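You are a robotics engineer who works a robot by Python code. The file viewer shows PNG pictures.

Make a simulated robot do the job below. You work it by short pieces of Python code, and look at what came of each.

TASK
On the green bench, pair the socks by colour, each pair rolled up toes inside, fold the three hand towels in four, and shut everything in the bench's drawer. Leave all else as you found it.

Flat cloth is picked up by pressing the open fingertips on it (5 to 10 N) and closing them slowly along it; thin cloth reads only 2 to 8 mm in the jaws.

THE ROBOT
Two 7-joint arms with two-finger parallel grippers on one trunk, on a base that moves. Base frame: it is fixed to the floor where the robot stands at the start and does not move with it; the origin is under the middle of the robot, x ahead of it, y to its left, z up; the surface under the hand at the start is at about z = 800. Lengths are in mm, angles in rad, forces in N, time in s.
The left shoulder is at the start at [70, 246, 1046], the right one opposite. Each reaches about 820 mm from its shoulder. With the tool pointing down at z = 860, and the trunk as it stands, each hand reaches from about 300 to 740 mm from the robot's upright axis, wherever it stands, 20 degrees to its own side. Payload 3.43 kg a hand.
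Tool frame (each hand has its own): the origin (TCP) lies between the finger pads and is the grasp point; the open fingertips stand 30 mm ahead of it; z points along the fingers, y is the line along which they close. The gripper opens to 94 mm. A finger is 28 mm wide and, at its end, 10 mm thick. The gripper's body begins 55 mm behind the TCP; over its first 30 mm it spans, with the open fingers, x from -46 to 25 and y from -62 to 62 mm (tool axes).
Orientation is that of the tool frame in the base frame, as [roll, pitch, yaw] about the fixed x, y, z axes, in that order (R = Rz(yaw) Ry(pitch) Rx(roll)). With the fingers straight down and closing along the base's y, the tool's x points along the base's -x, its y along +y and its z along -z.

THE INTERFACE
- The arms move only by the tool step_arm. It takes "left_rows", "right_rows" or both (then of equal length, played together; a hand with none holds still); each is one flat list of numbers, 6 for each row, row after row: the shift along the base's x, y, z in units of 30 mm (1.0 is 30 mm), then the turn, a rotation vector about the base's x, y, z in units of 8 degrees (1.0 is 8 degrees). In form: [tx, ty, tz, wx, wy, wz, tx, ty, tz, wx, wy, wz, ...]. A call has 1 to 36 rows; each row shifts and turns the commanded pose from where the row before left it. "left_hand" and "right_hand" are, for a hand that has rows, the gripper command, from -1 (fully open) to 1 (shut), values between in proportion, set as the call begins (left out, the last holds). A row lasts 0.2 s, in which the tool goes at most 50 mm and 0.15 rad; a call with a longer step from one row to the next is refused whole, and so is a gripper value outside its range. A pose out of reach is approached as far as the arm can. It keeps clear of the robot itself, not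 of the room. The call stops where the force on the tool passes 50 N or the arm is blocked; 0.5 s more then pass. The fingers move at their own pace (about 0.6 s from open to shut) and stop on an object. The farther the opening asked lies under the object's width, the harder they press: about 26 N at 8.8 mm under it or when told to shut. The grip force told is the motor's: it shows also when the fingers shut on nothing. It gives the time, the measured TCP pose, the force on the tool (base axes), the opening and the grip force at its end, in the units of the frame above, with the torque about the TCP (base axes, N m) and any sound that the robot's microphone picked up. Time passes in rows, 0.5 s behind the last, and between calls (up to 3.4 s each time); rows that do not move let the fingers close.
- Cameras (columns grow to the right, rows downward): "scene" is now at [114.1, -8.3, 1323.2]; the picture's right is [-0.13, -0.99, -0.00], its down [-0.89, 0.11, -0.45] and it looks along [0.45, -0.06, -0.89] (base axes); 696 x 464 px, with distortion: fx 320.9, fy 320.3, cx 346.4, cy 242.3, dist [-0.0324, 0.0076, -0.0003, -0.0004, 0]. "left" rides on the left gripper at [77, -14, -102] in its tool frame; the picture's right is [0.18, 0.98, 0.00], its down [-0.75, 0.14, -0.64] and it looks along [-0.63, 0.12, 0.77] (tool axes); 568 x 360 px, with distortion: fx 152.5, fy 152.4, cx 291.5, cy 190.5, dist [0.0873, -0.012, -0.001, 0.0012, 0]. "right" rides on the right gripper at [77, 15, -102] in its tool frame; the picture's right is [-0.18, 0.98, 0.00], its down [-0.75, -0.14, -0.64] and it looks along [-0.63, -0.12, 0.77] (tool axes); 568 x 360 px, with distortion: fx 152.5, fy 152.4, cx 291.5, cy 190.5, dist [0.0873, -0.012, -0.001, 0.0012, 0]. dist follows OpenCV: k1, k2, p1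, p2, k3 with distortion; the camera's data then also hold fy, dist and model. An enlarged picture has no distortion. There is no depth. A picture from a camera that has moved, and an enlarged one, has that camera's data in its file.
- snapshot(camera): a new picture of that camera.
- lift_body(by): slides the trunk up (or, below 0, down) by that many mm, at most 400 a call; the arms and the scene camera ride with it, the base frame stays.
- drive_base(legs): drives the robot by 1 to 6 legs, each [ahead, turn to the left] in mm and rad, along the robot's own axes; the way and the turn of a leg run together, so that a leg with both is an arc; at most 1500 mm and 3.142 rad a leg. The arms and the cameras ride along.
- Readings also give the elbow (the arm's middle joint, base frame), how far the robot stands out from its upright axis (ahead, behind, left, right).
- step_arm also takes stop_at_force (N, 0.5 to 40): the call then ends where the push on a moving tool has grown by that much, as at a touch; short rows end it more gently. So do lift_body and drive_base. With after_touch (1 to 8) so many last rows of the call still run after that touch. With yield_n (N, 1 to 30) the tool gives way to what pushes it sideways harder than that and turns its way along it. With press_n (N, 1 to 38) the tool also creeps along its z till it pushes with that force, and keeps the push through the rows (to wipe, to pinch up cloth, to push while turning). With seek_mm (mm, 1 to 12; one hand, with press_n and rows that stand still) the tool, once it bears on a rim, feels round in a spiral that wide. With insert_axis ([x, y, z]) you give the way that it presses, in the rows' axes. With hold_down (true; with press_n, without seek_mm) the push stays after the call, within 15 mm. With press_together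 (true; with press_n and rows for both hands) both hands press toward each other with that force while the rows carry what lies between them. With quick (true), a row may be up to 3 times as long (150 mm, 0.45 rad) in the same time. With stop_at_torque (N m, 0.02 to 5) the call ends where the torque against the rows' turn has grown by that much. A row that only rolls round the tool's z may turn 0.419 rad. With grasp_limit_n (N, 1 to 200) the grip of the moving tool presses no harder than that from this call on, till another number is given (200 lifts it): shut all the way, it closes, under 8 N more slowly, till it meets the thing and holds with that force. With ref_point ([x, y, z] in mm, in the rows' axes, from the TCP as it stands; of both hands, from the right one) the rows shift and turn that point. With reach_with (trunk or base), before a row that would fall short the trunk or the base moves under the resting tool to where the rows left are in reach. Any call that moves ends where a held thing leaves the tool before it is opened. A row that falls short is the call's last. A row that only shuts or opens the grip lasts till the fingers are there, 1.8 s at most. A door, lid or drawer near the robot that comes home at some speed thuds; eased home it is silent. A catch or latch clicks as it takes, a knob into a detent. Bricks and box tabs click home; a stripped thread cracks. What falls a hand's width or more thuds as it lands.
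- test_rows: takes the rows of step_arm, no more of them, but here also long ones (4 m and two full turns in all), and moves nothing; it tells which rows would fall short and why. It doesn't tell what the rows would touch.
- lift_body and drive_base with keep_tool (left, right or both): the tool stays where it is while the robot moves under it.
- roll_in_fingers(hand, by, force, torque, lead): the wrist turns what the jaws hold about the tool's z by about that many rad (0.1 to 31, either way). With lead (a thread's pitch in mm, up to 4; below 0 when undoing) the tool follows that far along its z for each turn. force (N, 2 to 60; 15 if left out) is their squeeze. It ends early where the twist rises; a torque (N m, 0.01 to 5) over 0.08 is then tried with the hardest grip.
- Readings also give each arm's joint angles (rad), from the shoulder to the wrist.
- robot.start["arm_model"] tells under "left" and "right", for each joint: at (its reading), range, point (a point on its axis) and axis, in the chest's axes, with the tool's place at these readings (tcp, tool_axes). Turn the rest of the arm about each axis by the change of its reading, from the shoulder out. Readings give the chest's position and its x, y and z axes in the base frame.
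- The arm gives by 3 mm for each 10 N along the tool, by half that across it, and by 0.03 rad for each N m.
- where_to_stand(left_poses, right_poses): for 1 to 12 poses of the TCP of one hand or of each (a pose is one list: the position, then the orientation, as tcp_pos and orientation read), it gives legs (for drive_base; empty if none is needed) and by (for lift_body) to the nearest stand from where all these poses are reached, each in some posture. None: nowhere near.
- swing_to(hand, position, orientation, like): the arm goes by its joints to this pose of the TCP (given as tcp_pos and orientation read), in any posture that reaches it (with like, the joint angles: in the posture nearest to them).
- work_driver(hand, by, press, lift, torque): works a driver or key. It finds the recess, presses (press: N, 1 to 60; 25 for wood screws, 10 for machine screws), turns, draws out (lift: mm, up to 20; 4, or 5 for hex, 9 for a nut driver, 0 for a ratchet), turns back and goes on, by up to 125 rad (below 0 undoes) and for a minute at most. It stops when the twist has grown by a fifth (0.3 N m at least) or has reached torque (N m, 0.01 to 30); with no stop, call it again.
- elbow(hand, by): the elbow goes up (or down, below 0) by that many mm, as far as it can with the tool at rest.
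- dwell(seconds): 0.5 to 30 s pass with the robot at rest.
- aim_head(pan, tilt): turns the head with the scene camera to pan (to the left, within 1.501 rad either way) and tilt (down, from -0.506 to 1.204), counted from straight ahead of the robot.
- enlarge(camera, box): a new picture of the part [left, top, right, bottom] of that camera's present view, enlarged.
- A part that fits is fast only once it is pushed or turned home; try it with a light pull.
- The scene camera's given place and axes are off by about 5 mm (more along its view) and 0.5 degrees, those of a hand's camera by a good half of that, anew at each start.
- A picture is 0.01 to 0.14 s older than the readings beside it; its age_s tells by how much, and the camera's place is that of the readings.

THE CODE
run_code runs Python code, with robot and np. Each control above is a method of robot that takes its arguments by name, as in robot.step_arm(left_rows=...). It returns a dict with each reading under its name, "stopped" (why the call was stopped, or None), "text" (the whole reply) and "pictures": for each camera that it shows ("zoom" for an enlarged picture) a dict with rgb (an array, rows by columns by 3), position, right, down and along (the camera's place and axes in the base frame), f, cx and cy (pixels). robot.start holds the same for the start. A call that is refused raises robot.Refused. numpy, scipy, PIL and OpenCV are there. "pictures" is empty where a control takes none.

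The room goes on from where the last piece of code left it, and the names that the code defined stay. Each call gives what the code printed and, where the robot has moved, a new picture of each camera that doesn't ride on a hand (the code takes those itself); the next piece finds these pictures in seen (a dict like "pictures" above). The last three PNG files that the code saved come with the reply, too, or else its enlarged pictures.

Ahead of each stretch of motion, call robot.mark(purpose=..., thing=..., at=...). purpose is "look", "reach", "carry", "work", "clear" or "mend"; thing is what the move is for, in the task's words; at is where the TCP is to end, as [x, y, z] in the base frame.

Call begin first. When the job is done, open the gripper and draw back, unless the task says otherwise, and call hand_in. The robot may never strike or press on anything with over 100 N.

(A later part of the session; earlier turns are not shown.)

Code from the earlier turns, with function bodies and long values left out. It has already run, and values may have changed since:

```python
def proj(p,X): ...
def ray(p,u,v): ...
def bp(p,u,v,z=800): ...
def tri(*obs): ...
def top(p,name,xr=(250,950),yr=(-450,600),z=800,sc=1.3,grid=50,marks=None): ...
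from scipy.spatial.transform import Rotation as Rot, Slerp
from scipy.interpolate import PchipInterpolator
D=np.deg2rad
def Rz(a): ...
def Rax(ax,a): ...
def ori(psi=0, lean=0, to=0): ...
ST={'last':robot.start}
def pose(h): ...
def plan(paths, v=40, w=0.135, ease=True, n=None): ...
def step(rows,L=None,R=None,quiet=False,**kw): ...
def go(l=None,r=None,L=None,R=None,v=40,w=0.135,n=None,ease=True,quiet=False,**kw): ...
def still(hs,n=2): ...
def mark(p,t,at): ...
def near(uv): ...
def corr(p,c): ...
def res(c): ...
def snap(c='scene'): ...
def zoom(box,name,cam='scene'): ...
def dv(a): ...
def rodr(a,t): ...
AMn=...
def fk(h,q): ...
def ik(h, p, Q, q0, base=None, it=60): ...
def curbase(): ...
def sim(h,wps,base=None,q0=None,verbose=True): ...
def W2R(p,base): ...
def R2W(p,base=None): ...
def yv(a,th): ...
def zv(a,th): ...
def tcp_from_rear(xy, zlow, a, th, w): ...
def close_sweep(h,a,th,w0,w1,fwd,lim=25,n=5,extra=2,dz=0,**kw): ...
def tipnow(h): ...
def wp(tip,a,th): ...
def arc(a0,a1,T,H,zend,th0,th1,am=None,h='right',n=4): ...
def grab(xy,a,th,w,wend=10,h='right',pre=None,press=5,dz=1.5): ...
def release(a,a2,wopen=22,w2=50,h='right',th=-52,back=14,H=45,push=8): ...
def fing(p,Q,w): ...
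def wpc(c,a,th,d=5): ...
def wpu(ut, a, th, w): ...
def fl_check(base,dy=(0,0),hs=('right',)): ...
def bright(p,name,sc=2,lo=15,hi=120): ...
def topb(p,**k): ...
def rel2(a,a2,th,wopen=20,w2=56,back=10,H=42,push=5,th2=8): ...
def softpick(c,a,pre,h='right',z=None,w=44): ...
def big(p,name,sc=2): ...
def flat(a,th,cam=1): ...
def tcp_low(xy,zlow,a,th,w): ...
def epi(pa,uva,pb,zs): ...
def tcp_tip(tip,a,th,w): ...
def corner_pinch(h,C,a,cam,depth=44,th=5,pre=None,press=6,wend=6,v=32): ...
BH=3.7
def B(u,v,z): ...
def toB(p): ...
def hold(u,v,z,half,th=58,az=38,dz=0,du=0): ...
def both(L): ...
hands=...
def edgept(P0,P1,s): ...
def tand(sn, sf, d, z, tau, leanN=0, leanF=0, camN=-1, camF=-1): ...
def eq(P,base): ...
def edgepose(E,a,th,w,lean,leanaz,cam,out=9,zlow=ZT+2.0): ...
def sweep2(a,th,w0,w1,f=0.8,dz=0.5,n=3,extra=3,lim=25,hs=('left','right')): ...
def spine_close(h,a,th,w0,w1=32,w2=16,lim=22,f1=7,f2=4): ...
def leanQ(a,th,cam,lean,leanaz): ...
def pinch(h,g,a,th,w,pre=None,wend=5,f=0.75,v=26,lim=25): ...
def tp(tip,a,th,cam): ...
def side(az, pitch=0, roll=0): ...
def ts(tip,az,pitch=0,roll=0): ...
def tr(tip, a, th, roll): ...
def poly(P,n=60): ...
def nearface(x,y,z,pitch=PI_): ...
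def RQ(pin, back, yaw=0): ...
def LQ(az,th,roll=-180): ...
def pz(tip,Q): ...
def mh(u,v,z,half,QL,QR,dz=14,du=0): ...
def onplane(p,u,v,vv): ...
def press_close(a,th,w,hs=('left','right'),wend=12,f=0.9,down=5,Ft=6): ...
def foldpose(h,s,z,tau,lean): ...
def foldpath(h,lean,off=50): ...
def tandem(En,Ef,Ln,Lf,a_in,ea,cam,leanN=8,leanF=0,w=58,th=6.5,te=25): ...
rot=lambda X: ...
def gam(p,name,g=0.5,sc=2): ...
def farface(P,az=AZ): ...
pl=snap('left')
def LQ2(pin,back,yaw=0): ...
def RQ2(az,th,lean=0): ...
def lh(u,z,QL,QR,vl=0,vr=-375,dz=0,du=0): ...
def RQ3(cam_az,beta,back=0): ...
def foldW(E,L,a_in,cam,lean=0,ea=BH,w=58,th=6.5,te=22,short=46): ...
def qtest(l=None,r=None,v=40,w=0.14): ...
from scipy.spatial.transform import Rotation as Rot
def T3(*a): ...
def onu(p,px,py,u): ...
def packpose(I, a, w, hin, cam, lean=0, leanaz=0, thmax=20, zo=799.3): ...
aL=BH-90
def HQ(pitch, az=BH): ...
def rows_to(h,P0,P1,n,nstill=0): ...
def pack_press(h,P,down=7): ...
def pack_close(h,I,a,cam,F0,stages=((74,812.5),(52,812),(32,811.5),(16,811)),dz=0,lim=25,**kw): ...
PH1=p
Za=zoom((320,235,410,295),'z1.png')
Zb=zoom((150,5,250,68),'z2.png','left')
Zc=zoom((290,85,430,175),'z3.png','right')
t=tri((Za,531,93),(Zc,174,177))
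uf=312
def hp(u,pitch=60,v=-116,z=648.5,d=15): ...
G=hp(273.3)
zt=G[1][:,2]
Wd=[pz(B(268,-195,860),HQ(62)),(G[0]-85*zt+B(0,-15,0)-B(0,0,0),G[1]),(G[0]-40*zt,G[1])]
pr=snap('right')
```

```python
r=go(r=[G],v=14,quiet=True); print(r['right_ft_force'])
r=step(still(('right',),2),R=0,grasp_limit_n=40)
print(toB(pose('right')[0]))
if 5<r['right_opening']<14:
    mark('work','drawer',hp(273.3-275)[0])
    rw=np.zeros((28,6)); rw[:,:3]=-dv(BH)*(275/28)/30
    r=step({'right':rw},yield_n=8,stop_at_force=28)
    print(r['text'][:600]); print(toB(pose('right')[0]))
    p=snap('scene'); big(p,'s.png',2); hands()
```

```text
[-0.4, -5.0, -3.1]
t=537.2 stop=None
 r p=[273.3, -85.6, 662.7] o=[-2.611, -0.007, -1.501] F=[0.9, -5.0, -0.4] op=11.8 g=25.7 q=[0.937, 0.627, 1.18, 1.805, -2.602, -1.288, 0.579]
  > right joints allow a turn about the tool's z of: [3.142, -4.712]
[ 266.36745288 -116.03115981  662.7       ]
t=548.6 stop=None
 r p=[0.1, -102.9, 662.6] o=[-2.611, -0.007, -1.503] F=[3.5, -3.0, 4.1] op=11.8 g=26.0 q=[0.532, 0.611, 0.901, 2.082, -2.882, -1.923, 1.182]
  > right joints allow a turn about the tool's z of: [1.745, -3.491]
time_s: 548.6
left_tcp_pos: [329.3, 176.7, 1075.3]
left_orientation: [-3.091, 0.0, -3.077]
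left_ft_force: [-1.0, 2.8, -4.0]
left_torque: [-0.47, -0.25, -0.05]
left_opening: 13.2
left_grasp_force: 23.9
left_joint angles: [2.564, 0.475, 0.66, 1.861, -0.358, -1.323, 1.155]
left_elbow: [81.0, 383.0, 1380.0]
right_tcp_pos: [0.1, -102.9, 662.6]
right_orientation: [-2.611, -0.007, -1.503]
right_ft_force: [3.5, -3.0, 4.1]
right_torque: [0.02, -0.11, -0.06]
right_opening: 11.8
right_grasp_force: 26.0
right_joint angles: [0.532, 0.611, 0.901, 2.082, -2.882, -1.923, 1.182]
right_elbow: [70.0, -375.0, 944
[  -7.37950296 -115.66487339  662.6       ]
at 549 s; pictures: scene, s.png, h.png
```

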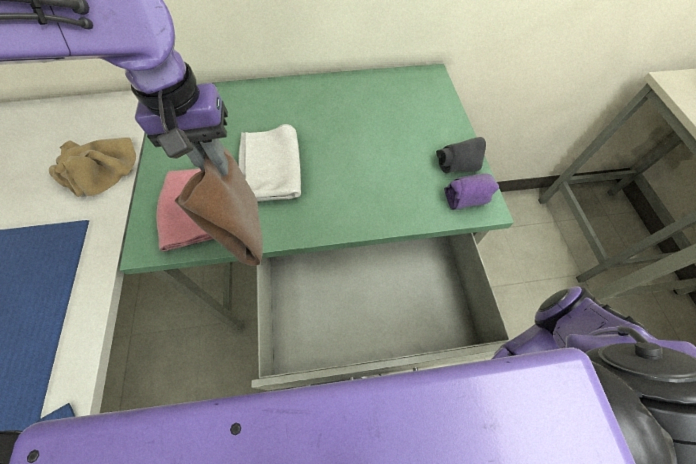

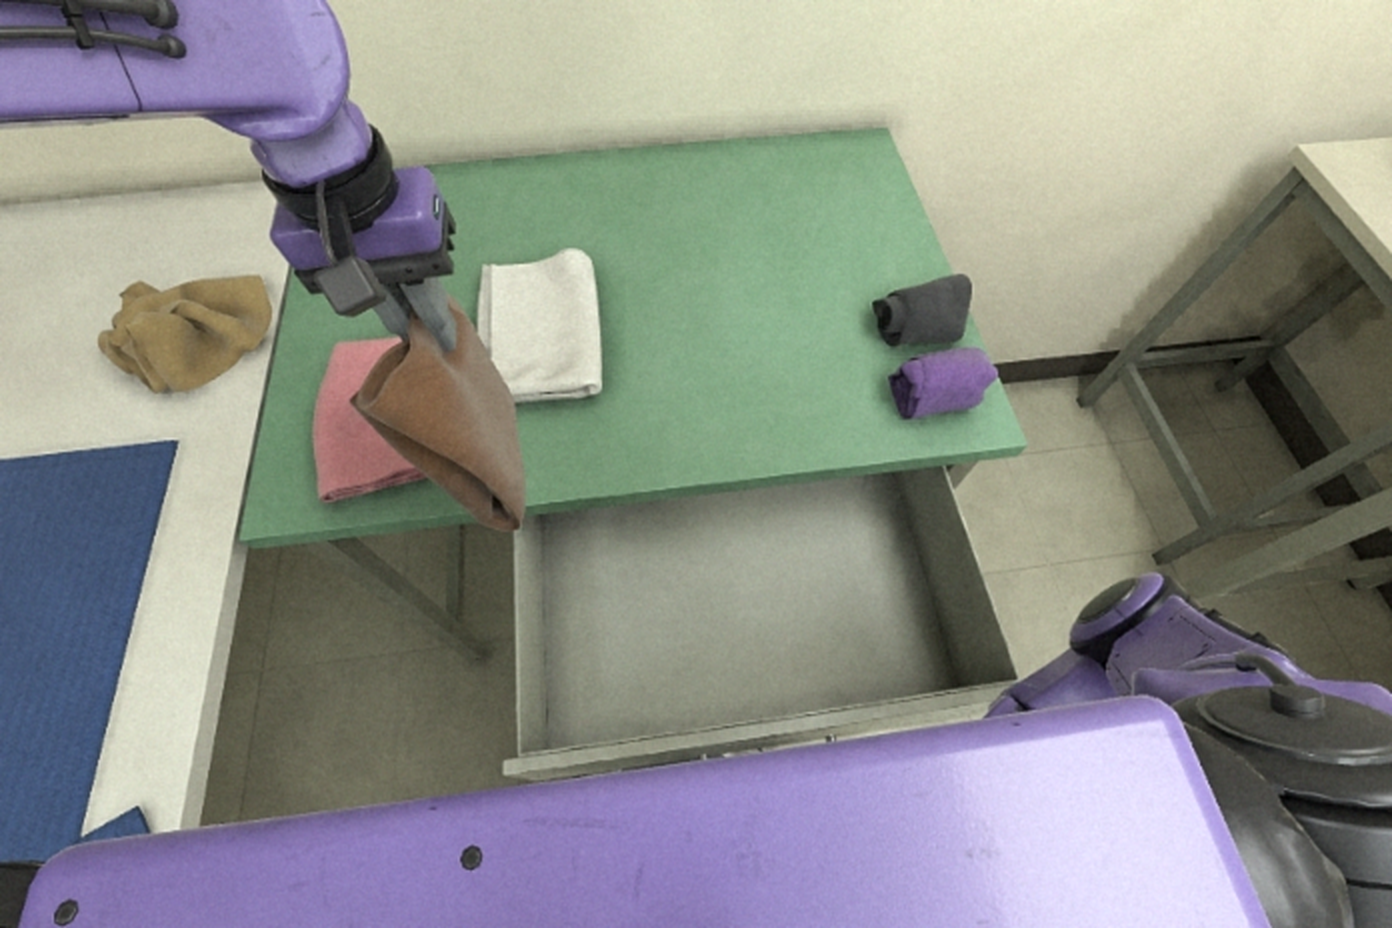

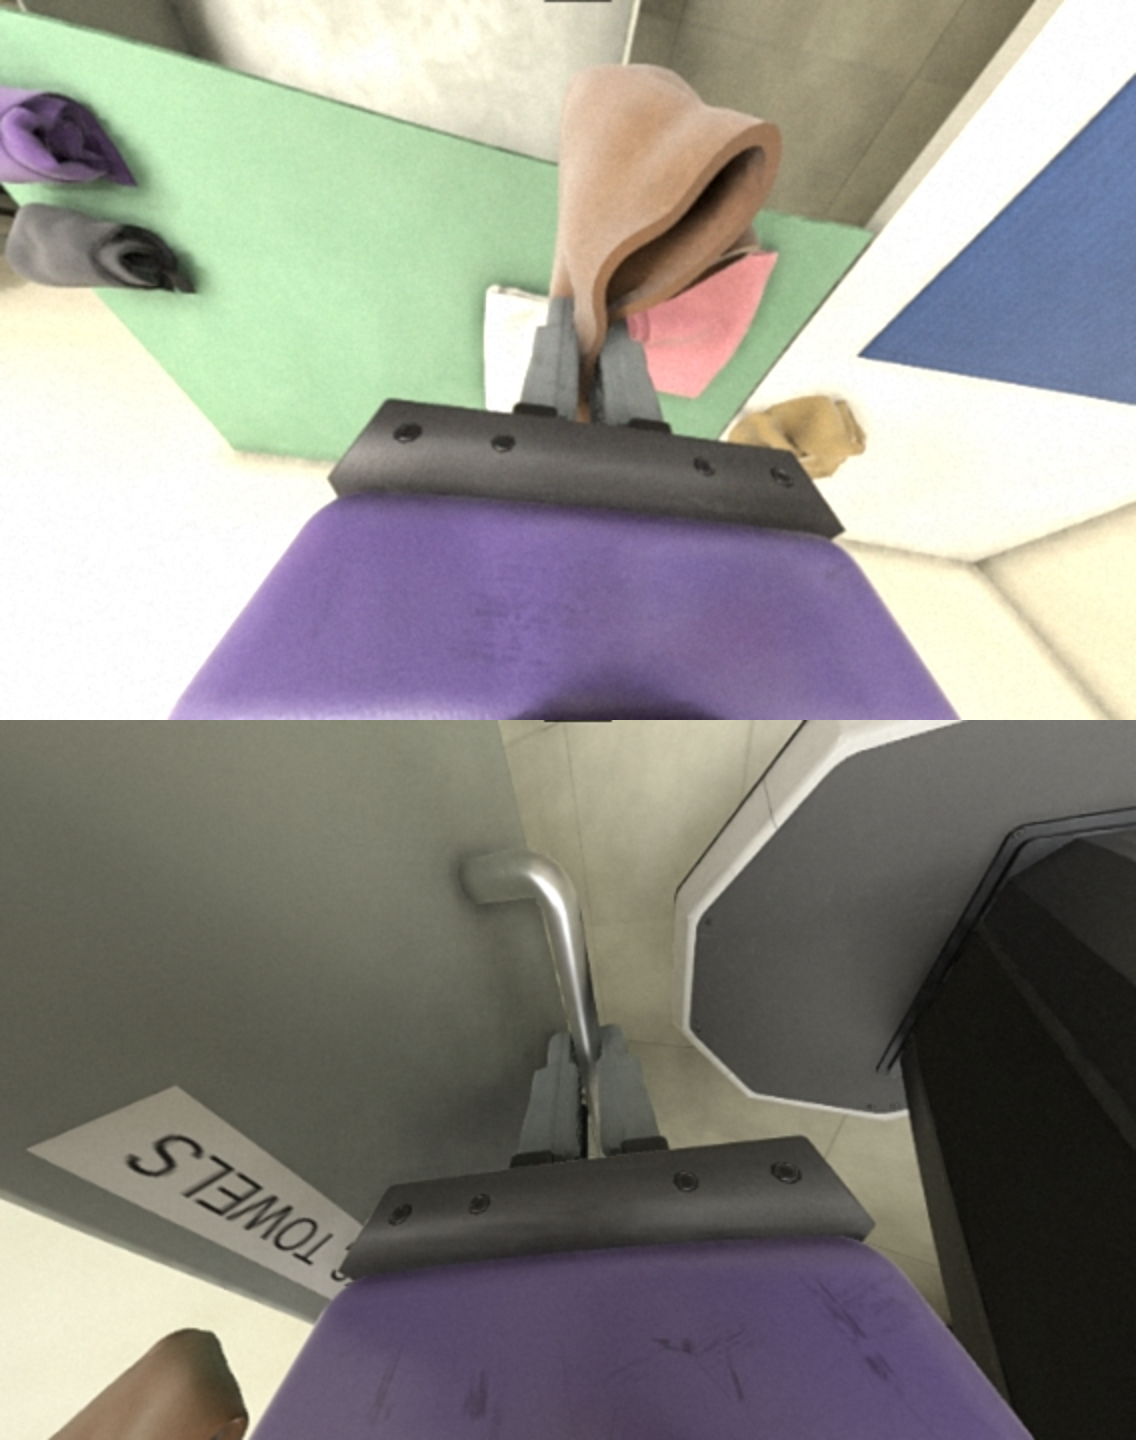

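```python
Za=zoom((235,240,375,400),'z1.png'); Zb=zoom((420,220,530,370),'z2.png'); PD=snap('scene')
def onv(p,px,py,v):
    o=p['position']; d=ray(p,px,py); d=d[1] if isinstance(d,tuple) else d
    s=(v-toB(o)[1])/(d@dv(BH+90)); return o+s*d
print(Za['rgb'].shape,Zb['rgb'].shape)
```

```text
(460, 696, 3) (460, 696, 3)
at 549 s; pictures: z1.png, z2.png
```

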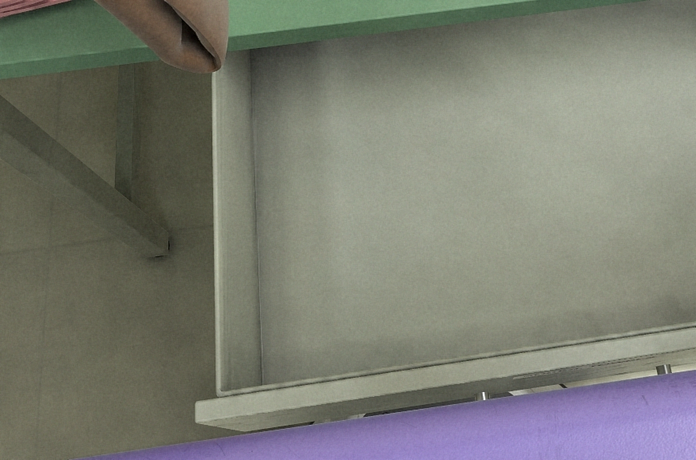

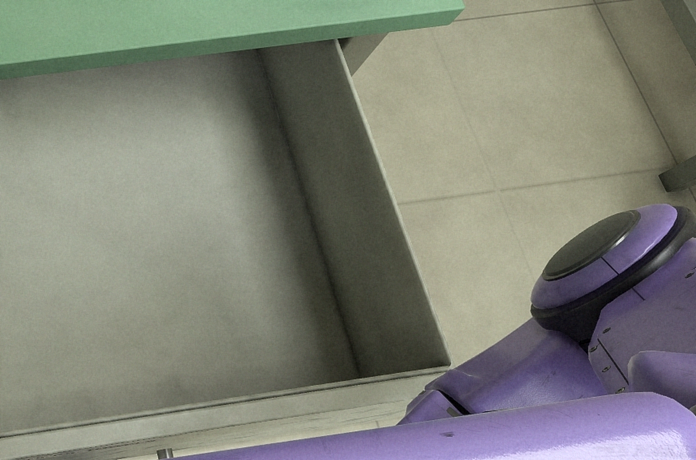

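```python
print('panel top-left front',toB(onu(Za,195,423,35)).round(0),' bottom-left',toB(onu(Za,245,431,35)).round(0))
zt_=toB(onu(Za,195,423,35))[2]
print('panel top-left back',toB(bp(Za,195,401,zt_)).round(0))
for zr in(745,755,762):
    a=toB(bp(Za,222,390,zr)); b=toB(bp(Zb,445,366,zr)); print(zr,'rim L',a.round(0),'rim R',b.round(0),'mid',(a[1]+b[1])/2,
      'floor L',toB(onv(Za,256,200,a[1])).round(0),'floor R',toB(onv(Zb,320,250,b[1])).round(0))
print('left cam rim',[toB(bp(pl,632/2,30/2,z)).round(0) for z in(745,755,762)])
top(PD,'t1.png',xr=(0,700),yr=(-450,450),z=625,sc=1.2)
```

```text
panel top-left front [ 35. 146. 816.]  bottom-left [ 35. 142. 687.]
panel top-left back [ 48. 146. 816.]
745 rim L [ 59. 145. 745.] rim R [  58. -373.  745.] mid -113.87801942013061 floor L [238. 145. 591.] floor R [ 184. -373.  605.]
755 rim L [ 58. 143. 755.] rim R [  57. -368.  755.] mid -112.37469723837594 floor L [234. 143. 603.] floor R [ 181. -368.  617.]
762 rim L [ 58. 141. 762.] rim R [  57. -364.  762.] mid -111.3223717111477 floor L [232. 141. 612.] floor R [ 179. -364.  626.]
left cam rim [array([205., 144., 745.]), array([207., 144., 755.]), array([207., 143., 762.])]
at 549 s; pictures: t1.png
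```

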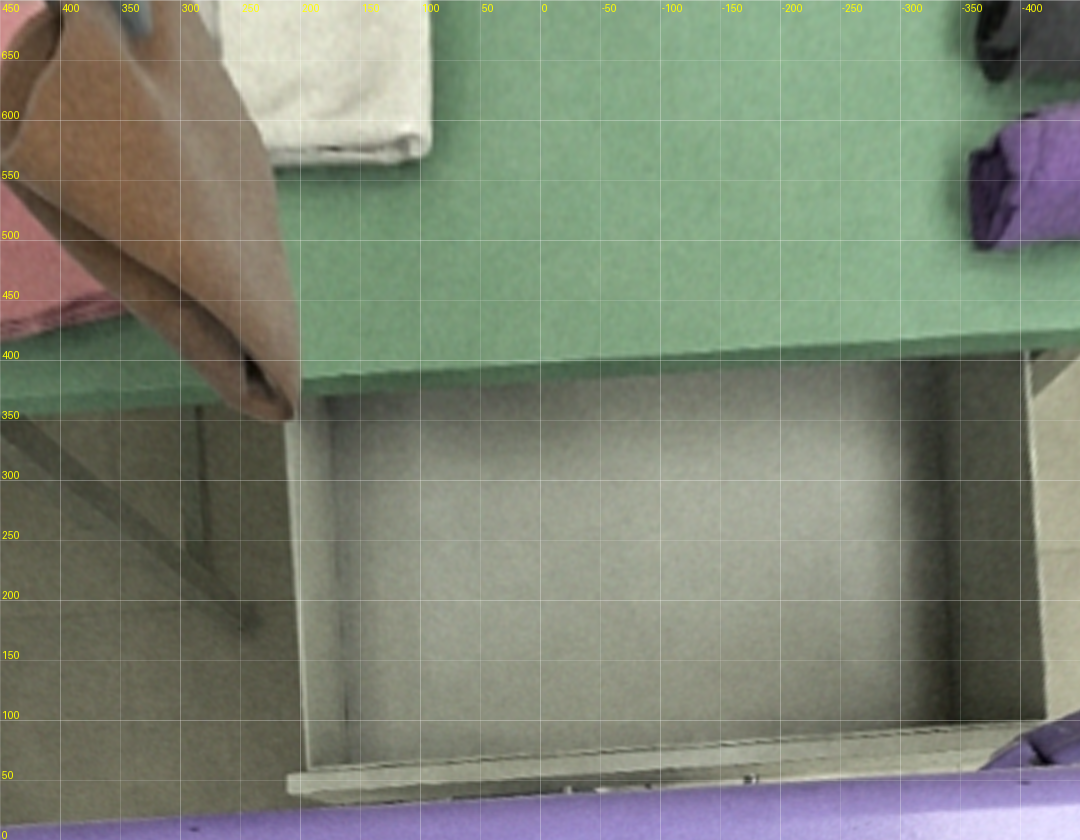

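```python
print('panel top',[toB(onu(pr,x/2,(y-720)/2,35)).round(0) for x,y in[(5,1199),(300,1316)]],'bottom',toB(onu(pr,510/2,50/2,35)).round(0))
t=tri((PD,508/2,527/2),(pl,610/2,68/2)); print('hang bottom',toB(t[0]).round(0),t[1],'tip',toB(tipnow('left')).round(0))
t=tri((PD,358/2,402/2),(pl,770/2,128/2)); print('flap corner',toB(t[0]).round(0),t[1])
def TQ(pitch,out,yaw=0):   # handle attitude with the wrist swung out to the right by 'out'
    return Rz(yaw)@Rax(np.cross([0,0,-1.],dv(BH+90)),out)@HQ(pitch)
G1=hp(-1.5); zt=G1[1][:,2]
P0=(pose('right')[0]-26*zt,G1[1])
Qs=ori(3+90,7,3)
for nm,W_ in {'a':[P0,pz(B(-14,-200,735),TQ(66,18)),pz(B(0,-300,800),TQ(72,35)),pz(B(130,-350,850),TQ(75,25)),pz(B(330,-365,900),Qs)],
              'b':[P0,pz(B(-14,-230,730),TQ(66,15)),pz(B(-5,-360,795),TQ(75,25)),pz(B(130,-400,845),TQ(80,15)),pz(B(330,-370,900),Qs)],
              'c':[P0,pz(B(-14,-260,710),TQ(68,8)),pz(B(-5,-440,770),TQ(80,12)),pz(B(130,-450,840),TQ(84,8)),pz(B(330,-380,900),Qs)]}.items():
    print(nm,qtest(r=W_)[:260])
```

```text
panel top [array([  35., -161.,  766.]), array([ 35., -98., 766.])] bottom [  35. -213.  610.]
hang bottom [242. 127. 884.] [4.625166547442806, 4.625166547442696] tip [ 339.  141. 1045.]
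flap corner [ 258.  173. 1079.] [2.1509403739362782, 2.150940373936346]
a right hand would fall short: row 4, 5, 6, 7, 8, 9, 10, 11, 12, 13, 14, 15, 16 (row 4: joint 4, 5 at its end (1 is at the shoulder); short by 22.0 mm and 0.052 rad; another posture of the arm reaches the last pose; with reach_with the robot looks for a place fr
b right hand would fall short: row 5, 6, 8, 9, 10, 11, 12, 13, 14, 15, 16, 17, 18 (row 5: joint 4, 5 at its end (1 is at the shoulder); short by 21.0 mm and 0.035 rad; another posture of the arm reaches the last pose; with reach_with the robot looks for a place 
c right hand would fall short: row 8, 9, 10, 11, 12, 13, 14, 15, 16, 17, 18, 19, 20 (row 8: joint 5, 7 at its end (1 is at the shoulder); short by 24.0 mm and 0.035 rad; another posture of the arm reaches the last pose; with reach_with the robot looks for a plac
at 549 s; pictures: scene
```

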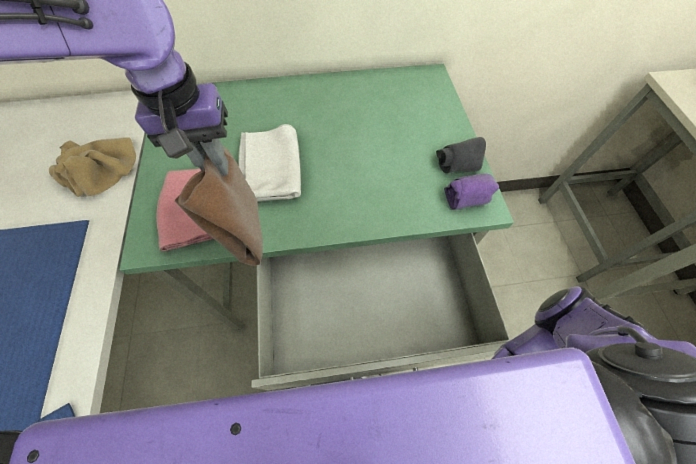

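```python
from scipy.optimize import least_squares
def fkw(h,q,base=None):
    base=base or curbase(); Bm=Rz(base[2]); t,Rm,A,P=fk(h,q); o=np.array([base[0],base[1],base[3]])
    return Bm@t+o,Bm@Rm,(Bm@P.T).T+o
def boxd(P,lo,hi):
    lo=np.array(lo);hi=np.array(hi); d=np.maximum(lo-P,P-hi); out=np.linalg.norm(np.maximum(d,0),axis=-1); return out+np.minimum(d.max(-1),0)
GP=np.array([[sx*14,sy*26,z] for sx in(-1,1) for sy in(-1,1) for z in(30,0,-30)]+[[x,y,z] for x in(-46,25) for y in(-55,55) for z in(-55,-85,-120)]+[[97,y,z] for y in(-5,35) for z in(-85,-120)])
RB=Rz(BH)
def toBs(P): return (P-[0,13,0])@RB
def obst(P,du=-274):
    Pb=toBs(P)
    return np.min([boxd(Pb,[309+du,-388,608],[333+du,162,768]),boxd(Pb,[333+du,-372,612],[305,-366,762]),boxd(Pb,[305,-461,770],[905,430,801]),boxd(Pb,[267+du,-194,642],[309+du,-33,655])],axis=0)
q0=np.array(ST['last']['right_joint angles']); q0,e1,e2,_=ik('right',*P0,q0); print(q0.round(2),e1)
Pg=pz(B(335,-368,900),ori(3+90,12,3))
qg,e1,e2,_=ik('right',*Pg,[1.3,1.1,1.5,1.9,-1.3,-1.6,0]); print(qg.round(2),e1,e2)
rg=AMn['right']['rg']; K=9
def res(x):
    Qn=np.r_[[q0],x.reshape(K,7)]
    r=[np.diff(Qn,axis=0).ravel()*1.0]
    ps=[];Rs=[]
    for i,q in enumerate(Qn):
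        t,Rm,P=fkw('right',q); ps.append(t); Rs.append(Rm)
        if i==0: continue
        pts=np.r_[t+GP@Rm.T]
        r.append(np.maximum(0,min(8+6*i,22)-obst(pts))*0.06)
        arm=np.array([P[3]*(1-s)+P[5]*s for s in(0,.33,.66,1)]+[P[5]*.5+t*.5])
        r.append(np.maximum(0,70-obst(arm))*0.04)
        cb=curbase(); ax=(np.r_[arm,pts]-[cb[0],cb[1],0])@Rz(cb[2])
        mar=np.r_[[55]*5,[12]*len(pts)]
        r.append(np.maximum(0,mar-boxd(ax,[-200,-85,0],[-10,85,1100]))*0.04); r.append(np.maximum(0,mar-boxd(ax,[-100,-175,1015],[124,175,1250]))*0.04)
        r.append(np.maximum(0,np.maximum(rg[:,0]+.15-q,q-rg[:,1]+.15))*6)
    ps=np.array(ps); r.append(np.diff(ps,axis=0).ravel()/130)
    r.append((ps[-1]-Pg[0])/10); r.append(Rot.from_matrix(Rs[-1]@Pg[1].T).as_rotvec()*15)
    return np.concatenate(r)
x0=np.array([q0+(qg-q0)*(i+1)/K for i in range(K)]).ravel()
sol=least_squares(res,x0,max_nfev=60); Qn=sol.x.reshape(K,7); print(sol.cost)
WR=[P0]
for q in Qn:
    t,Rm,P=fkw('right',q); WR.append((t,Rm)); print(q.round(2),toB(t+30*Rm[:,2]).round(0),Rm[:,2].round(2),Rm[:,0].round(2),obst(t+GP@Rm.T).min().round(0))
print(qtest(r=WR))
```

```text
[ 0.55  0.61  0.86  2.16 -2.83 -2.02  1.25] 0.0018508264416565252
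[ 1.38  1.45  1.61  2.04 -1.34 -1.52 -0.5 ] 0.019296950148127406 7.17439785624381e-05
6.722204202507667
[ 0.8   0.6   0.86  2.17 -2.61 -1.86  1.25] [  59. -125.  653.] [ 0.44 -0.02 -0.9 ] [-0.04 -1.    0.01] -4.0
[ 1.03  0.57  0.6   2.47 -2.71 -2.09  1.25] [  47. -115.  746.] [ 0.55  0.17 -0.82] [ 0.29 -0.96 -0.01] 5.0
[ 1.2   0.68  0.71  2.44 -2.69 -2.02  1.03] [ 161. -130.  774.] [ 0.72  0.09 -0.69] [ 0.27 -0.95  0.15] 19.0
[ 1.3   0.82  0.81  2.39 -2.45 -1.95  0.76] [ 212. -197.  771.] [ 0.66 -0.15 -0.73] [ 0.2  -0.91  0.37] 49.0
[ 1.4   0.97  0.91  2.39 -2.2  -1.88  0.5 ] [ 237. -248.  789.] [ 0.53 -0.3  -0.79] [ 0.18 -0.88  0.45] 44.0
[ 1.5   1.13  1.02  2.38 -1.96 -1.81  0.24] [ 253. -285.  815.] [ 0.39 -0.34 -0.86] [ 0.18 -0.88  0.43] 34.0
[ 1.59  1.26  1.12  2.32 -1.73 -1.72 -0.02] [ 271. -313.  844.] [ 0.27 -0.29 -0.92] [ 0.17 -0.92  0.35] 44.0
[ 1.65  1.36  1.2   2.2  -1.53 -1.6  -0.26] [ 301. -340.  870.] [ 0.21 -0.17 -0.96] [ 0.12 -0.97  0.2 ] 68.0
[ 1.7   1.44  1.28  2.04 -1.34 -1.47 -0.5 ] [ 335. -368.  900.] [ 0.21  0.01 -0.98] [ 0.05 -1.    0.  ] 93.0
every row is in reach
at 549 s; pictures: scene
```

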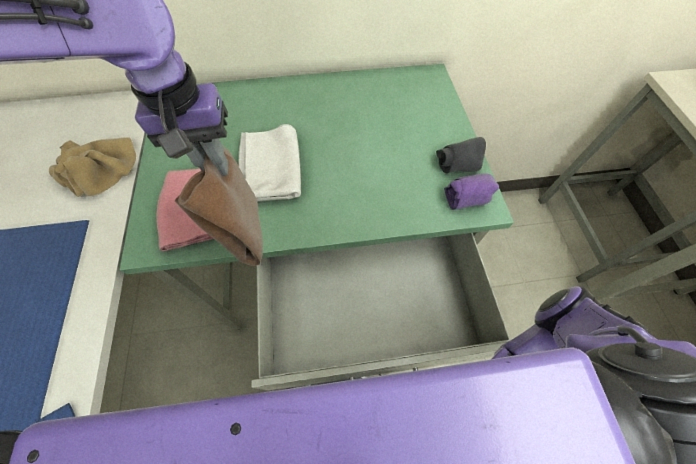

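```python
def obst(P,du=-274):
    Pb=toBs(P)
    return np.min([boxd(Pb,[309+du,-388,300],[305,162,768]),boxd(Pb,[305,-461,770],[905,430,801]),boxd(Pb,[267+du,-194,642],[309+du,-33,655])],axis=0)
def mkres(q0,Pg,K,base=None):
    cb=base or curbase()
    def res(x):
        Qn=np.r_[[q0],x.reshape(K,7)]
        r=[np.diff(Qn,axis=0).ravel()*1.0]; ps=[];Rs=[]
        for i,q in enumerate(Qn):
            t,Rm,P=fkw('right',q,cb); ps.append(t); Rs.append(Rm)
            if i==0: continue
            pts=t+GP@Rm.T
            r.append(np.maximum(0,min(8+5*i,22)-obst(pts))*0.12)
            arm=np.array([P[3]*(1-s)+P[5]*s for s in(0,.33,.66,1)]+[P[5]*.5+t*.5])
            r.append(np.maximum(0,65-obst(arm))*0.04)
            ax=(np.r_[arm,pts]-[cb[0],cb[1],0])@Rz(cb[2]); mar=np.r_[[55]*5,[12]*len(pts)]
            r.append(np.maximum(0,mar-boxd(ax,[-200,-85,0],[-10,85,1100]))*0.04); r.append(np.maximum(0,mar-boxd(ax,[-100,-175,cb[3]-155],[124,175,cb[3]+80]))*0.04)
            r.append(np.maximum(0,np.maximum(rg[:,0]+.13-q,q-rg[:,1]+.13))*8)
        ps=np.array(ps); r.append(np.diff(ps,axis=0).ravel()/70)
        r.append((ps[-1]-Pg[0])/10); r.append(Rot.from_matrix(Rs[-1]@Pg[1].T).as_rotvec()*15)
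        return np.concatenate(r)
    return res
def solve(via,K=11,base=None):
    W_=[P0]+via+[Pg]; s=np.linspace(0,len(W_)-1,K+1)[1:]; q=q0.copy(); x0=[]
    sl=Slerp(np.arange(len(W_)),Rot.from_matrix([w[1] for w in W_]))
    for t in s:
        i=min(int(t),len(W_)-2); p=W_[i][0]+(W_[i+1][0]-W_[i][0])*(t-i)
        q,*_=ik('right',p,sl(t).as_matrix(),q,base); x0.append(q)
    sol=least_squares(mkres(q0,Pg,K,base),np.ravel(x0),max_nfev=50); WR=[P0]; print('cost',sol.cost)
    for q in sol.x.reshape(K,7):
        t,Rm,P=fkw('right',q,base); WR.append((t,Rm)); print(q.round(2),toB(t+30*Rm[:,2]).round(0),Rm[:,2].round(2),Rm[:,0].round(2),obst(t+GP@Rm.T).min().round(0))
    print(qtest(r=WR)[:300]); return WR
WR1=solve([pz(B(-10,-150,740),HQ(60)),pz(B(10,-170,800),HQ(55)),pz(B(150,-250,830),HQ(60))])
WR2=solve([pz(B(-14,-260,710),TQ(68,8)),pz(B(-5,-440,770),TQ(80,12)),pz(B(130,-450,840),TQ(84,8))])
```

```text
cost 4.126751280039384
[ 0.54  0.7   0.9   2.28 -2.73 -2.12  1.24] [  -7. -140.  685.] [ 0.46 -0.05 -0.89] [ 0.02 -1.    0.06] 18.0
[ 0.48  0.77  0.93  2.35 -2.73 -2.3   1.23] [  -7. -161.  713.] [ 0.52 -0.1  -0.85] [ 0.04 -0.99  0.14] 20.0
[ 0.37  0.82  0.96  2.39 -2.73 -2.53  1.23] [  -8. -180.  740.] [ 0.59 -0.17 -0.79] [ 0.08 -0.96  0.26] 22.0
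[ 0.3   0.87  1.08  2.43 -2.75 -2.75  1.16] [  32. -194.  778.] [ 0.72 -0.23 -0.66] [ 0.07 -0.91  0.4 ] 21.0
[ 0.44  0.94  1.18  2.43 -2.75 -2.76  0.76] [ 121. -220.  813.] [ 0.83 -0.31 -0.47] [ 0.12 -0.71  0.69] 21.0
[ 0.5   0.98  1.31  2.39 -2.64 -2.73  0.55] [ 170. -251.  817.] [ 0.81 -0.42 -0.41] [ 0.12 -0.56  0.82] 24.0
[ 0.59  1.03  1.47  2.39 -2.42 -2.65  0.35] [ 213. -281.  825.] [ 0.71 -0.52 -0.47] [ 0.2  -0.49  0.85] 38.0
[ 0.71  1.11  1.65  2.39 -2.14 -2.46  0.14] [ 248. -309.  836.] [ 0.56 -0.56 -0.62] [ 0.28 -0.57  0.77] 49.0
[ 0.83  1.22  1.82  2.35 -1.88 -2.18 -0.06] [ 276. -332.  854.] [ 0.39 -0.48 -0.79] [ 0.29 -0.75  0.6 ] 50.0
[ 0.91  1.33  1.97  2.22 -1.61 -1.89 -0.27] [ 304. -351.  875.] [ 0.25 -0.29 -0.92] [ 0.21 -0.92  0.34] 71.0
[ 0.94  1.43  2.07  2.04 -1.36 -1.59 -0.48] [ 334. -367.  899.] [ 0.21  0.01 -0.98] [ 0.05 -1.    0.  ] 93.0
every row is in reach
cost 5.957913479863592
[ 0.74  0.63  0.64  2.25 -2.73 -2.09  1.39] [  -7. -167.  670.] [ 0.5  -0.02 -0.87] [ 0.07 -1.    0.07] 20.0
[ 0.9   0.65  0.42  2.31 -2.73 -2.14  1.53] [  -8. -218.  683.] [ 0.52 -0.05 -0.85] [ 0.08 -0.99  0.11] 21.0
[ 1.04  0.65  0.2   2.36 -2.73 -2.17  1.67] [  -9. -270.  696.] [ 0.54 -0.09 -0.84] [ 0.08 -0.98  0.16] 22.0
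[ 1.16  0.63 -0.    2.38 -2.73 -2.2   1.79] [  -9. -322.  710.] [ 0.55 -0.14 -0.82] [ 0.07 -0.97  0.22] 22.0
[ 1.26  0.62 -0.18  2.39 -2.73 -2.2   1.89] [  -8. -375.  725.] [ 0.56 -0.21 -0.8 ] [ 0.06 -0.96  0.29] 21.0
[ 1.5   0.62 -0.32  2.4  -2.73 -2.15  1.99] [  58. -426.  753.] [ 0.66 -0.29 -0.7 ] [-0.08 -0.94  0.32] 22.0
[ 1.62  0.35 -0.41  2.39 -2.73 -2.    1.77] [ 118. -433.  766.] [ 0.7  -0.24 -0.68] [ 0.2  -0.84  0.5 ] 22.0
[ 1.88  0.24 -0.35  2.41 -2.73 -1.58  1.6 ] [ 188. -431.  784.] [ 0.65 -0.32 -0.68] [ 0.11 -0.86  0.51] 22.0
[ 2.21  0.15 -0.29  2.39 -2.72 -0.95  1.34] [ 243. -419.  814.] [ 0.51 -0.36 -0.78] [ 0.02 -0.9   0.43] 36.0
[ 2.46  0.1  -0.27  2.28 -2.73 -0.3   1.04] [ 289. -397.  854.] [ 0.36 -0.26 -0.9 ] [ 0.02 -0.96  0.28] 56.0
[ 2.55  0.1  -0.31  2.05 -2.74  0.38  0.72] [ 334. -368.  899.] [ 0.21  0.01 -0.98] [ 0.05 -1.    0.  ] 92.0
every row is in reach
at 549 s; pictures: scene
```

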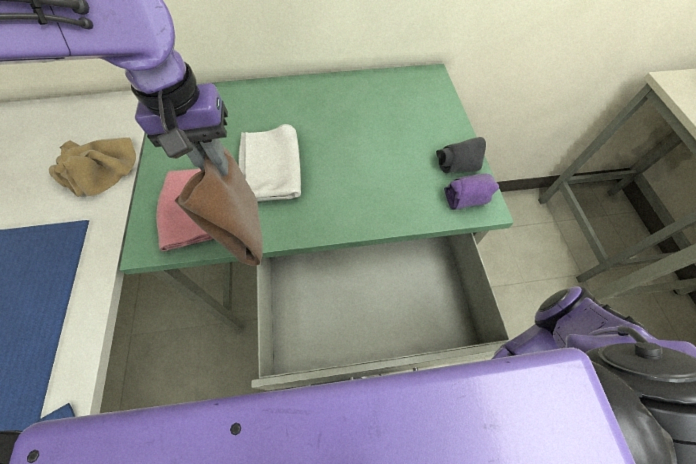

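```python
GP=np.array([[sx*14,y,z] for sx in(-1,1) for y in(-26,0,26) for z in(30,10,-10,-30)]+[[x,y,z] for x in(-46,25) for y in(-55,0,55) for z in(-55,-85,-120)]+[[97,y,z] for y in(-5,35) for z in(-85,-120)])
def mkres(q0,Pg,K,base=None):
    cb=base or curbase(); Rc=Rz(cb[2])
    def res(x):
        Qn=np.r_[[q0],x.reshape(K,7)]
        r=[np.diff(Qn,axis=0).ravel()*1.0]; ps=[];Rs=[]; prev=None
        for i,q in enumerate(Qn):
            t,Rm,P=fkw('right',q,cb); ps.append(t); Rs.append(Rm); pts=t+GP@Rm.T
            if i>0:
                for s in(.25,.5,.75,1): r.append(np.maximum(0,min(3+6*(i-1+s),20)-obst(prev+(pts-prev)*s))*0.1)
                arm=np.array([P[3]*(1-s)+P[5]*s for s in(0,.33,.66,1)]+[P[5]*.5+t*.5])
                r.append(np.maximum(0,70-obst(arm))*0.04)
                ax=(np.r_[arm,pts]-[cb[0],cb[1],0])@Rc; mar=np.r_[[55]*5,[12]*len(pts)]
                r.append(np.maximum(0,mar-boxd(ax,[-200,-85,0],[-10,85,1100]))*0.04); r.append(np.maximum(0,mar-boxd(ax,[-100,-175,cb[3]-155],[124,175,cb[3]+80]))*0.04)
                r.append(np.maximum(0,np.maximum(rg[:,0]+.12-q,q-rg[:,1]+.12))*8)
            prev=pts
        ps=np.array(ps); r.append(np.diff(ps,axis=0).ravel()/70)
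        r.append((ps[-1]-Pg[0])/10); r.append(Rot.from_matrix(Rs[-1]@Pg[1].T).as_rotvec()*15)
        return np.concatenate(r)
    return res
WR1=solve([WR1[2],pz(toB(WR1[3][0])*0+B(-5,-190,790),WR1[4][1]),pz(B(110,-220,830),WR1[5][1]),WR1[8]])
def densecheck(h,W_,f=obst,v=10):
    rows=plan({h:W_},v,0.05,False,None)[h]; p,Q=pose(h); out=[]
    for x in rows:
        p=p+x[:3]*30; Q=Rot.from_rotvec(x[3:]*D(8)).as_matrix()@Q; out.append(f(p+GP@Q.T).min())
    return np.round(out).astype(int)
print(densecheck('right',WR1))
```

```text
cost 4.402300736890141
[ 0.64  0.64  0.79  2.29 -2.74 -2.11  1.03] [  -6. -128.  689.] [ 0.48  0.02 -0.88] [ 0.3  -0.94  0.14] 16.0
[ 0.64  0.65  0.73  2.36 -2.74 -2.31  0.81] [  -6. -135.  721.] [ 0.56  0.03 -0.83] [ 0.53 -0.78  0.33] 17.0
[ 0.57  0.66  0.72  2.39 -2.74 -2.55  0.59] [  -5. -139.  752.] [ 0.65  0.03 -0.76] [ 0.65 -0.54  0.54] 20.0
[ 0.52  0.7   0.76  2.41 -2.75 -2.75  0.39] [   9. -144.  780.] [ 0.74  0.01 -0.67] [ 0.64 -0.3   0.71] 28.0
[ 0.51  0.78  0.86  2.46 -2.77 -2.78  0.17] [  43. -158.  800.] [ 0.79 -0.05 -0.61] [ 0.6  -0.15  0.79] 19.0
[ 0.58  0.86  0.99  2.41 -2.74 -2.75  0.05] [ 112. -197.  802.] [ 0.85 -0.2  -0.48] [ 0.48 -0.05  0.88] 20.0
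[ 0.67  0.94  1.14  2.4  -2.55 -2.73 -0.06] [ 170. -238.  811.] [ 0.82 -0.37 -0.45] [0.48 0.01 0.88] 26.0
[ 0.8   1.03  1.33  2.41 -2.28 -2.59 -0.16] [ 220. -278.  823.] [ 0.68 -0.5  -0.53] [ 0.56 -0.11  0.82] 38.0
[ 0.96  1.17  1.55  2.39 -1.96 -2.27 -0.27] [ 258. -314.  844.] [ 0.46 -0.5  -0.73] [ 0.57 -0.46  0.68] 48.0
[ 1.09  1.31  1.74  2.26 -1.65 -1.92 -0.38] [ 295. -343.  869.] [ 0.27 -0.34 -0.9 ] [ 0.4  -0.82  0.42] 64.0
[ 1.15  1.44  1.85  2.05 -1.35 -1.55 -0.48] [ 334. -367.  899.] [ 0.21  0.01 -0.98] [ 0.05 -1.    0.  ] 93.0
every row is in reach
[-4  0  7 12 17 16 16 16 16 16 16 16 16 17 17 17 18 18 19 19 20 20 21 22
 23 24 26 28 27 24 22 20 19 20 20 20 21 20 20 20 20 20 21 22 23 25 26 27
 29 30 32 34 37 39 42 45 48 52 54 51 49 47 47 47 48 49 51 54 57 60 64 66
 68 71 74 76 77 79 82 84 87 90 93]
at 549 s; pictures: scene
```

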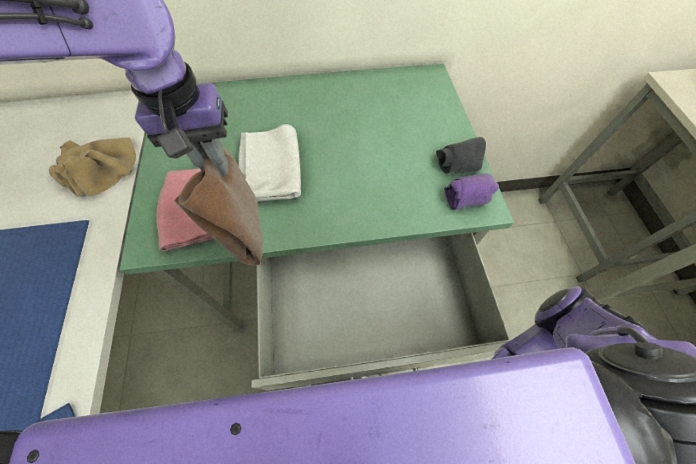

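```python
def resamp(h,W_,n):
    W2=[pose(h)]+W_; Pn=np.array([w[0] for w in W2]); s=np.r_[0,np.cumsum(np.linalg.norm(np.diff(Pn,axis=0),axis=1)+1e-3)]
    t=np.linspace(0,s[-1],n+1)[1:]; t[-1]=s[-1]; pp=PchipInterpolator(s,Pn)(t); qq=Slerp(s,Rot.from_matrix([w[1] for w in W2]))(t)
    return [(pp[i],qq[i].as_matrix()) for i in range(n)]
Lw=[pz(B(250,118,1030),flat(aL,3,1)),pz(B(210,106,960),flat(aL,1,1)),pz(B(208,104,835),flat(aL,0,1))]
Lr=resamp('left',Lw,len(WR1))
t=qtest(l=Lr,r=WR1); print(t)
if t.startswith('every'):
    mark('clear','drawer',WR1[-1][0])
    step(still(('right',),1),R=30,quiet=True)
    mark('carry','brown towel',Lw[-1][0])
    r=go(l=Lr,r=WR1,v=26,w=0.12)
    p=snap('scene'); big(p,'s.png',2); hands()
```

```text
every row is in reach
t=557.2 stop=None
 l p=[201.0, 130.2, 864.8] o=[-3.14, 0.0, -3.077] F=[-0.4, 2.4, -3.5] op=13.2 g=23.1 q=[2.367, 0.023, 0.489, 2.246, -0.983, -0.456, 1.538]
 r p=[349.5, -331.7, 928.4] o=[-2.934, 0.0, -1.524] F=[0.5, 0.3, -0.1] op=29.8 g=0.0 q=[1.328, 1.45, 1.663, 2.049, -1.344, -1.525, -0.485]
  > left joints allow a turn about the tool's z of: [4.887, -1.92] | right joints allow a turn about the tool's z of: [3.491, -2.443]
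at 557 s; pictures: scene, s.png, h.png
```

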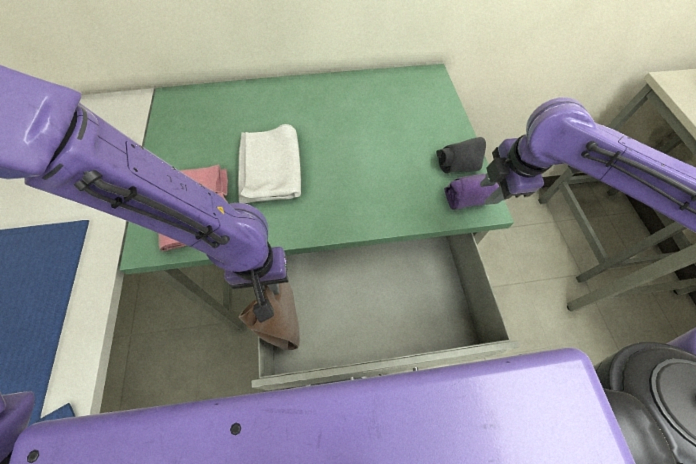

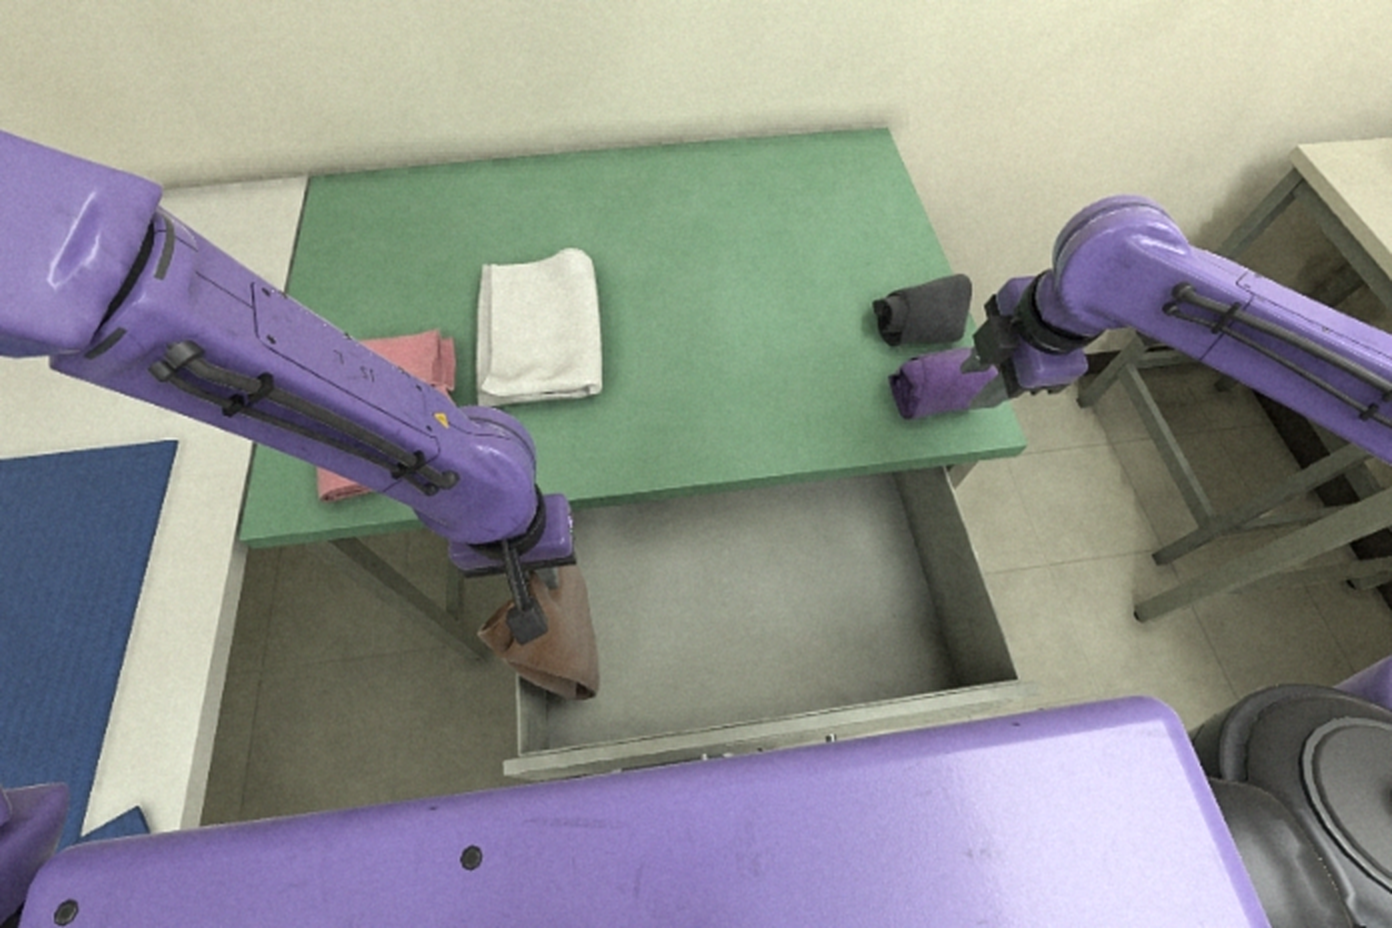

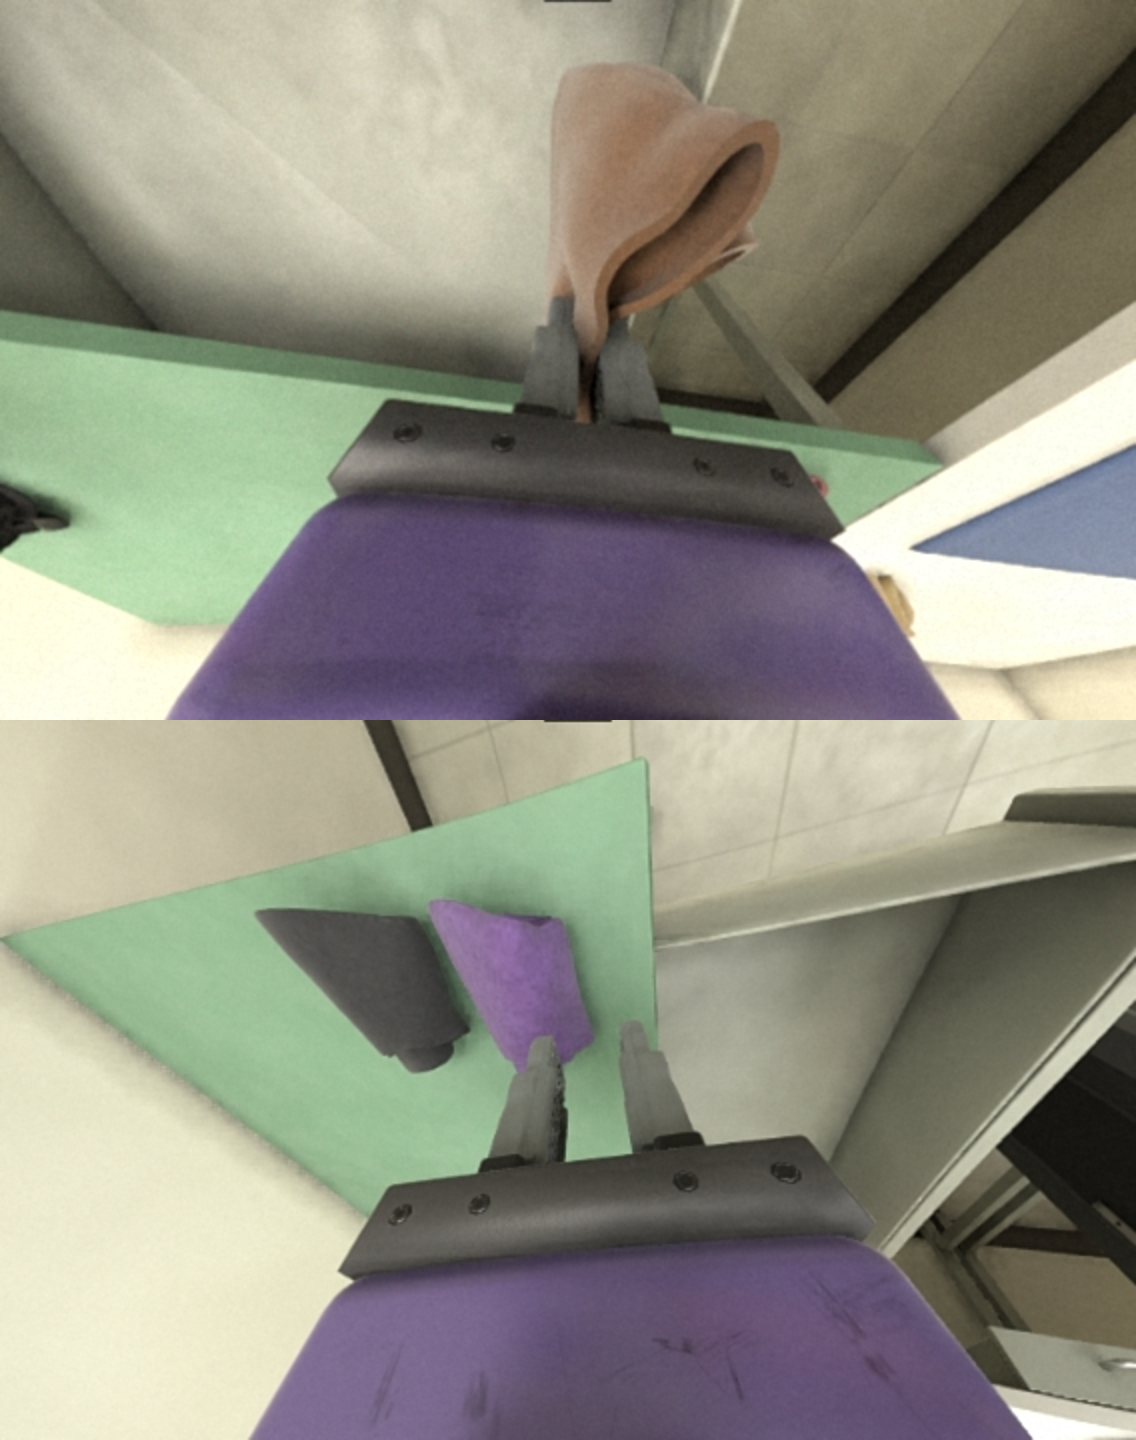

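```python
Zb=zoom((420,220,530,370),None); Za=zoom((225,270,330,365),'z1.png'); gam(pr,'g.png',0.6); gam(pl,'g2.png',0.6)
def line_tri(pa,a1,a2,pb,b1,b2):
    def pl_(p,u1,u2):
        d1=ray(p,*u1); d2=ray(p,*u2); d1=d1[1] if isinstance(d1,tuple) else d1; d2=d2[1] if isinstance(d2,tuple) else d2
        n=np.cross(d1,d2); return n/np.linalg.norm(n),p['position']
    (n1,o1),(n2,o2)=pl_(pa,a1,a2),pl_(pb,b1,b2)
    return [toB(np.linalg.solve(np.array([n1,n2,dv(BH)]),[n1@o1,n2@o2,B(u,0,0)@dv(BH)])).round(0) for u in(120,280)]
print('left floor edge',line_tri(PD,(272,264),(273.5,372),pl,(675/2,2/2),(658/2,62/2)))
t=tri((Za,408,372),(pl,600/2,64/2)); print(toB(t[0]),t[1])
```

```text
left floor edge [array([120., 126., 701.]), array([280., 101., 817.])]
[113.20788606  91.76357788 708.43123733] [2.835876182468692, 2.8358761824686964]
at 557 s; pictures: z1.png, g.png, g2.png
```

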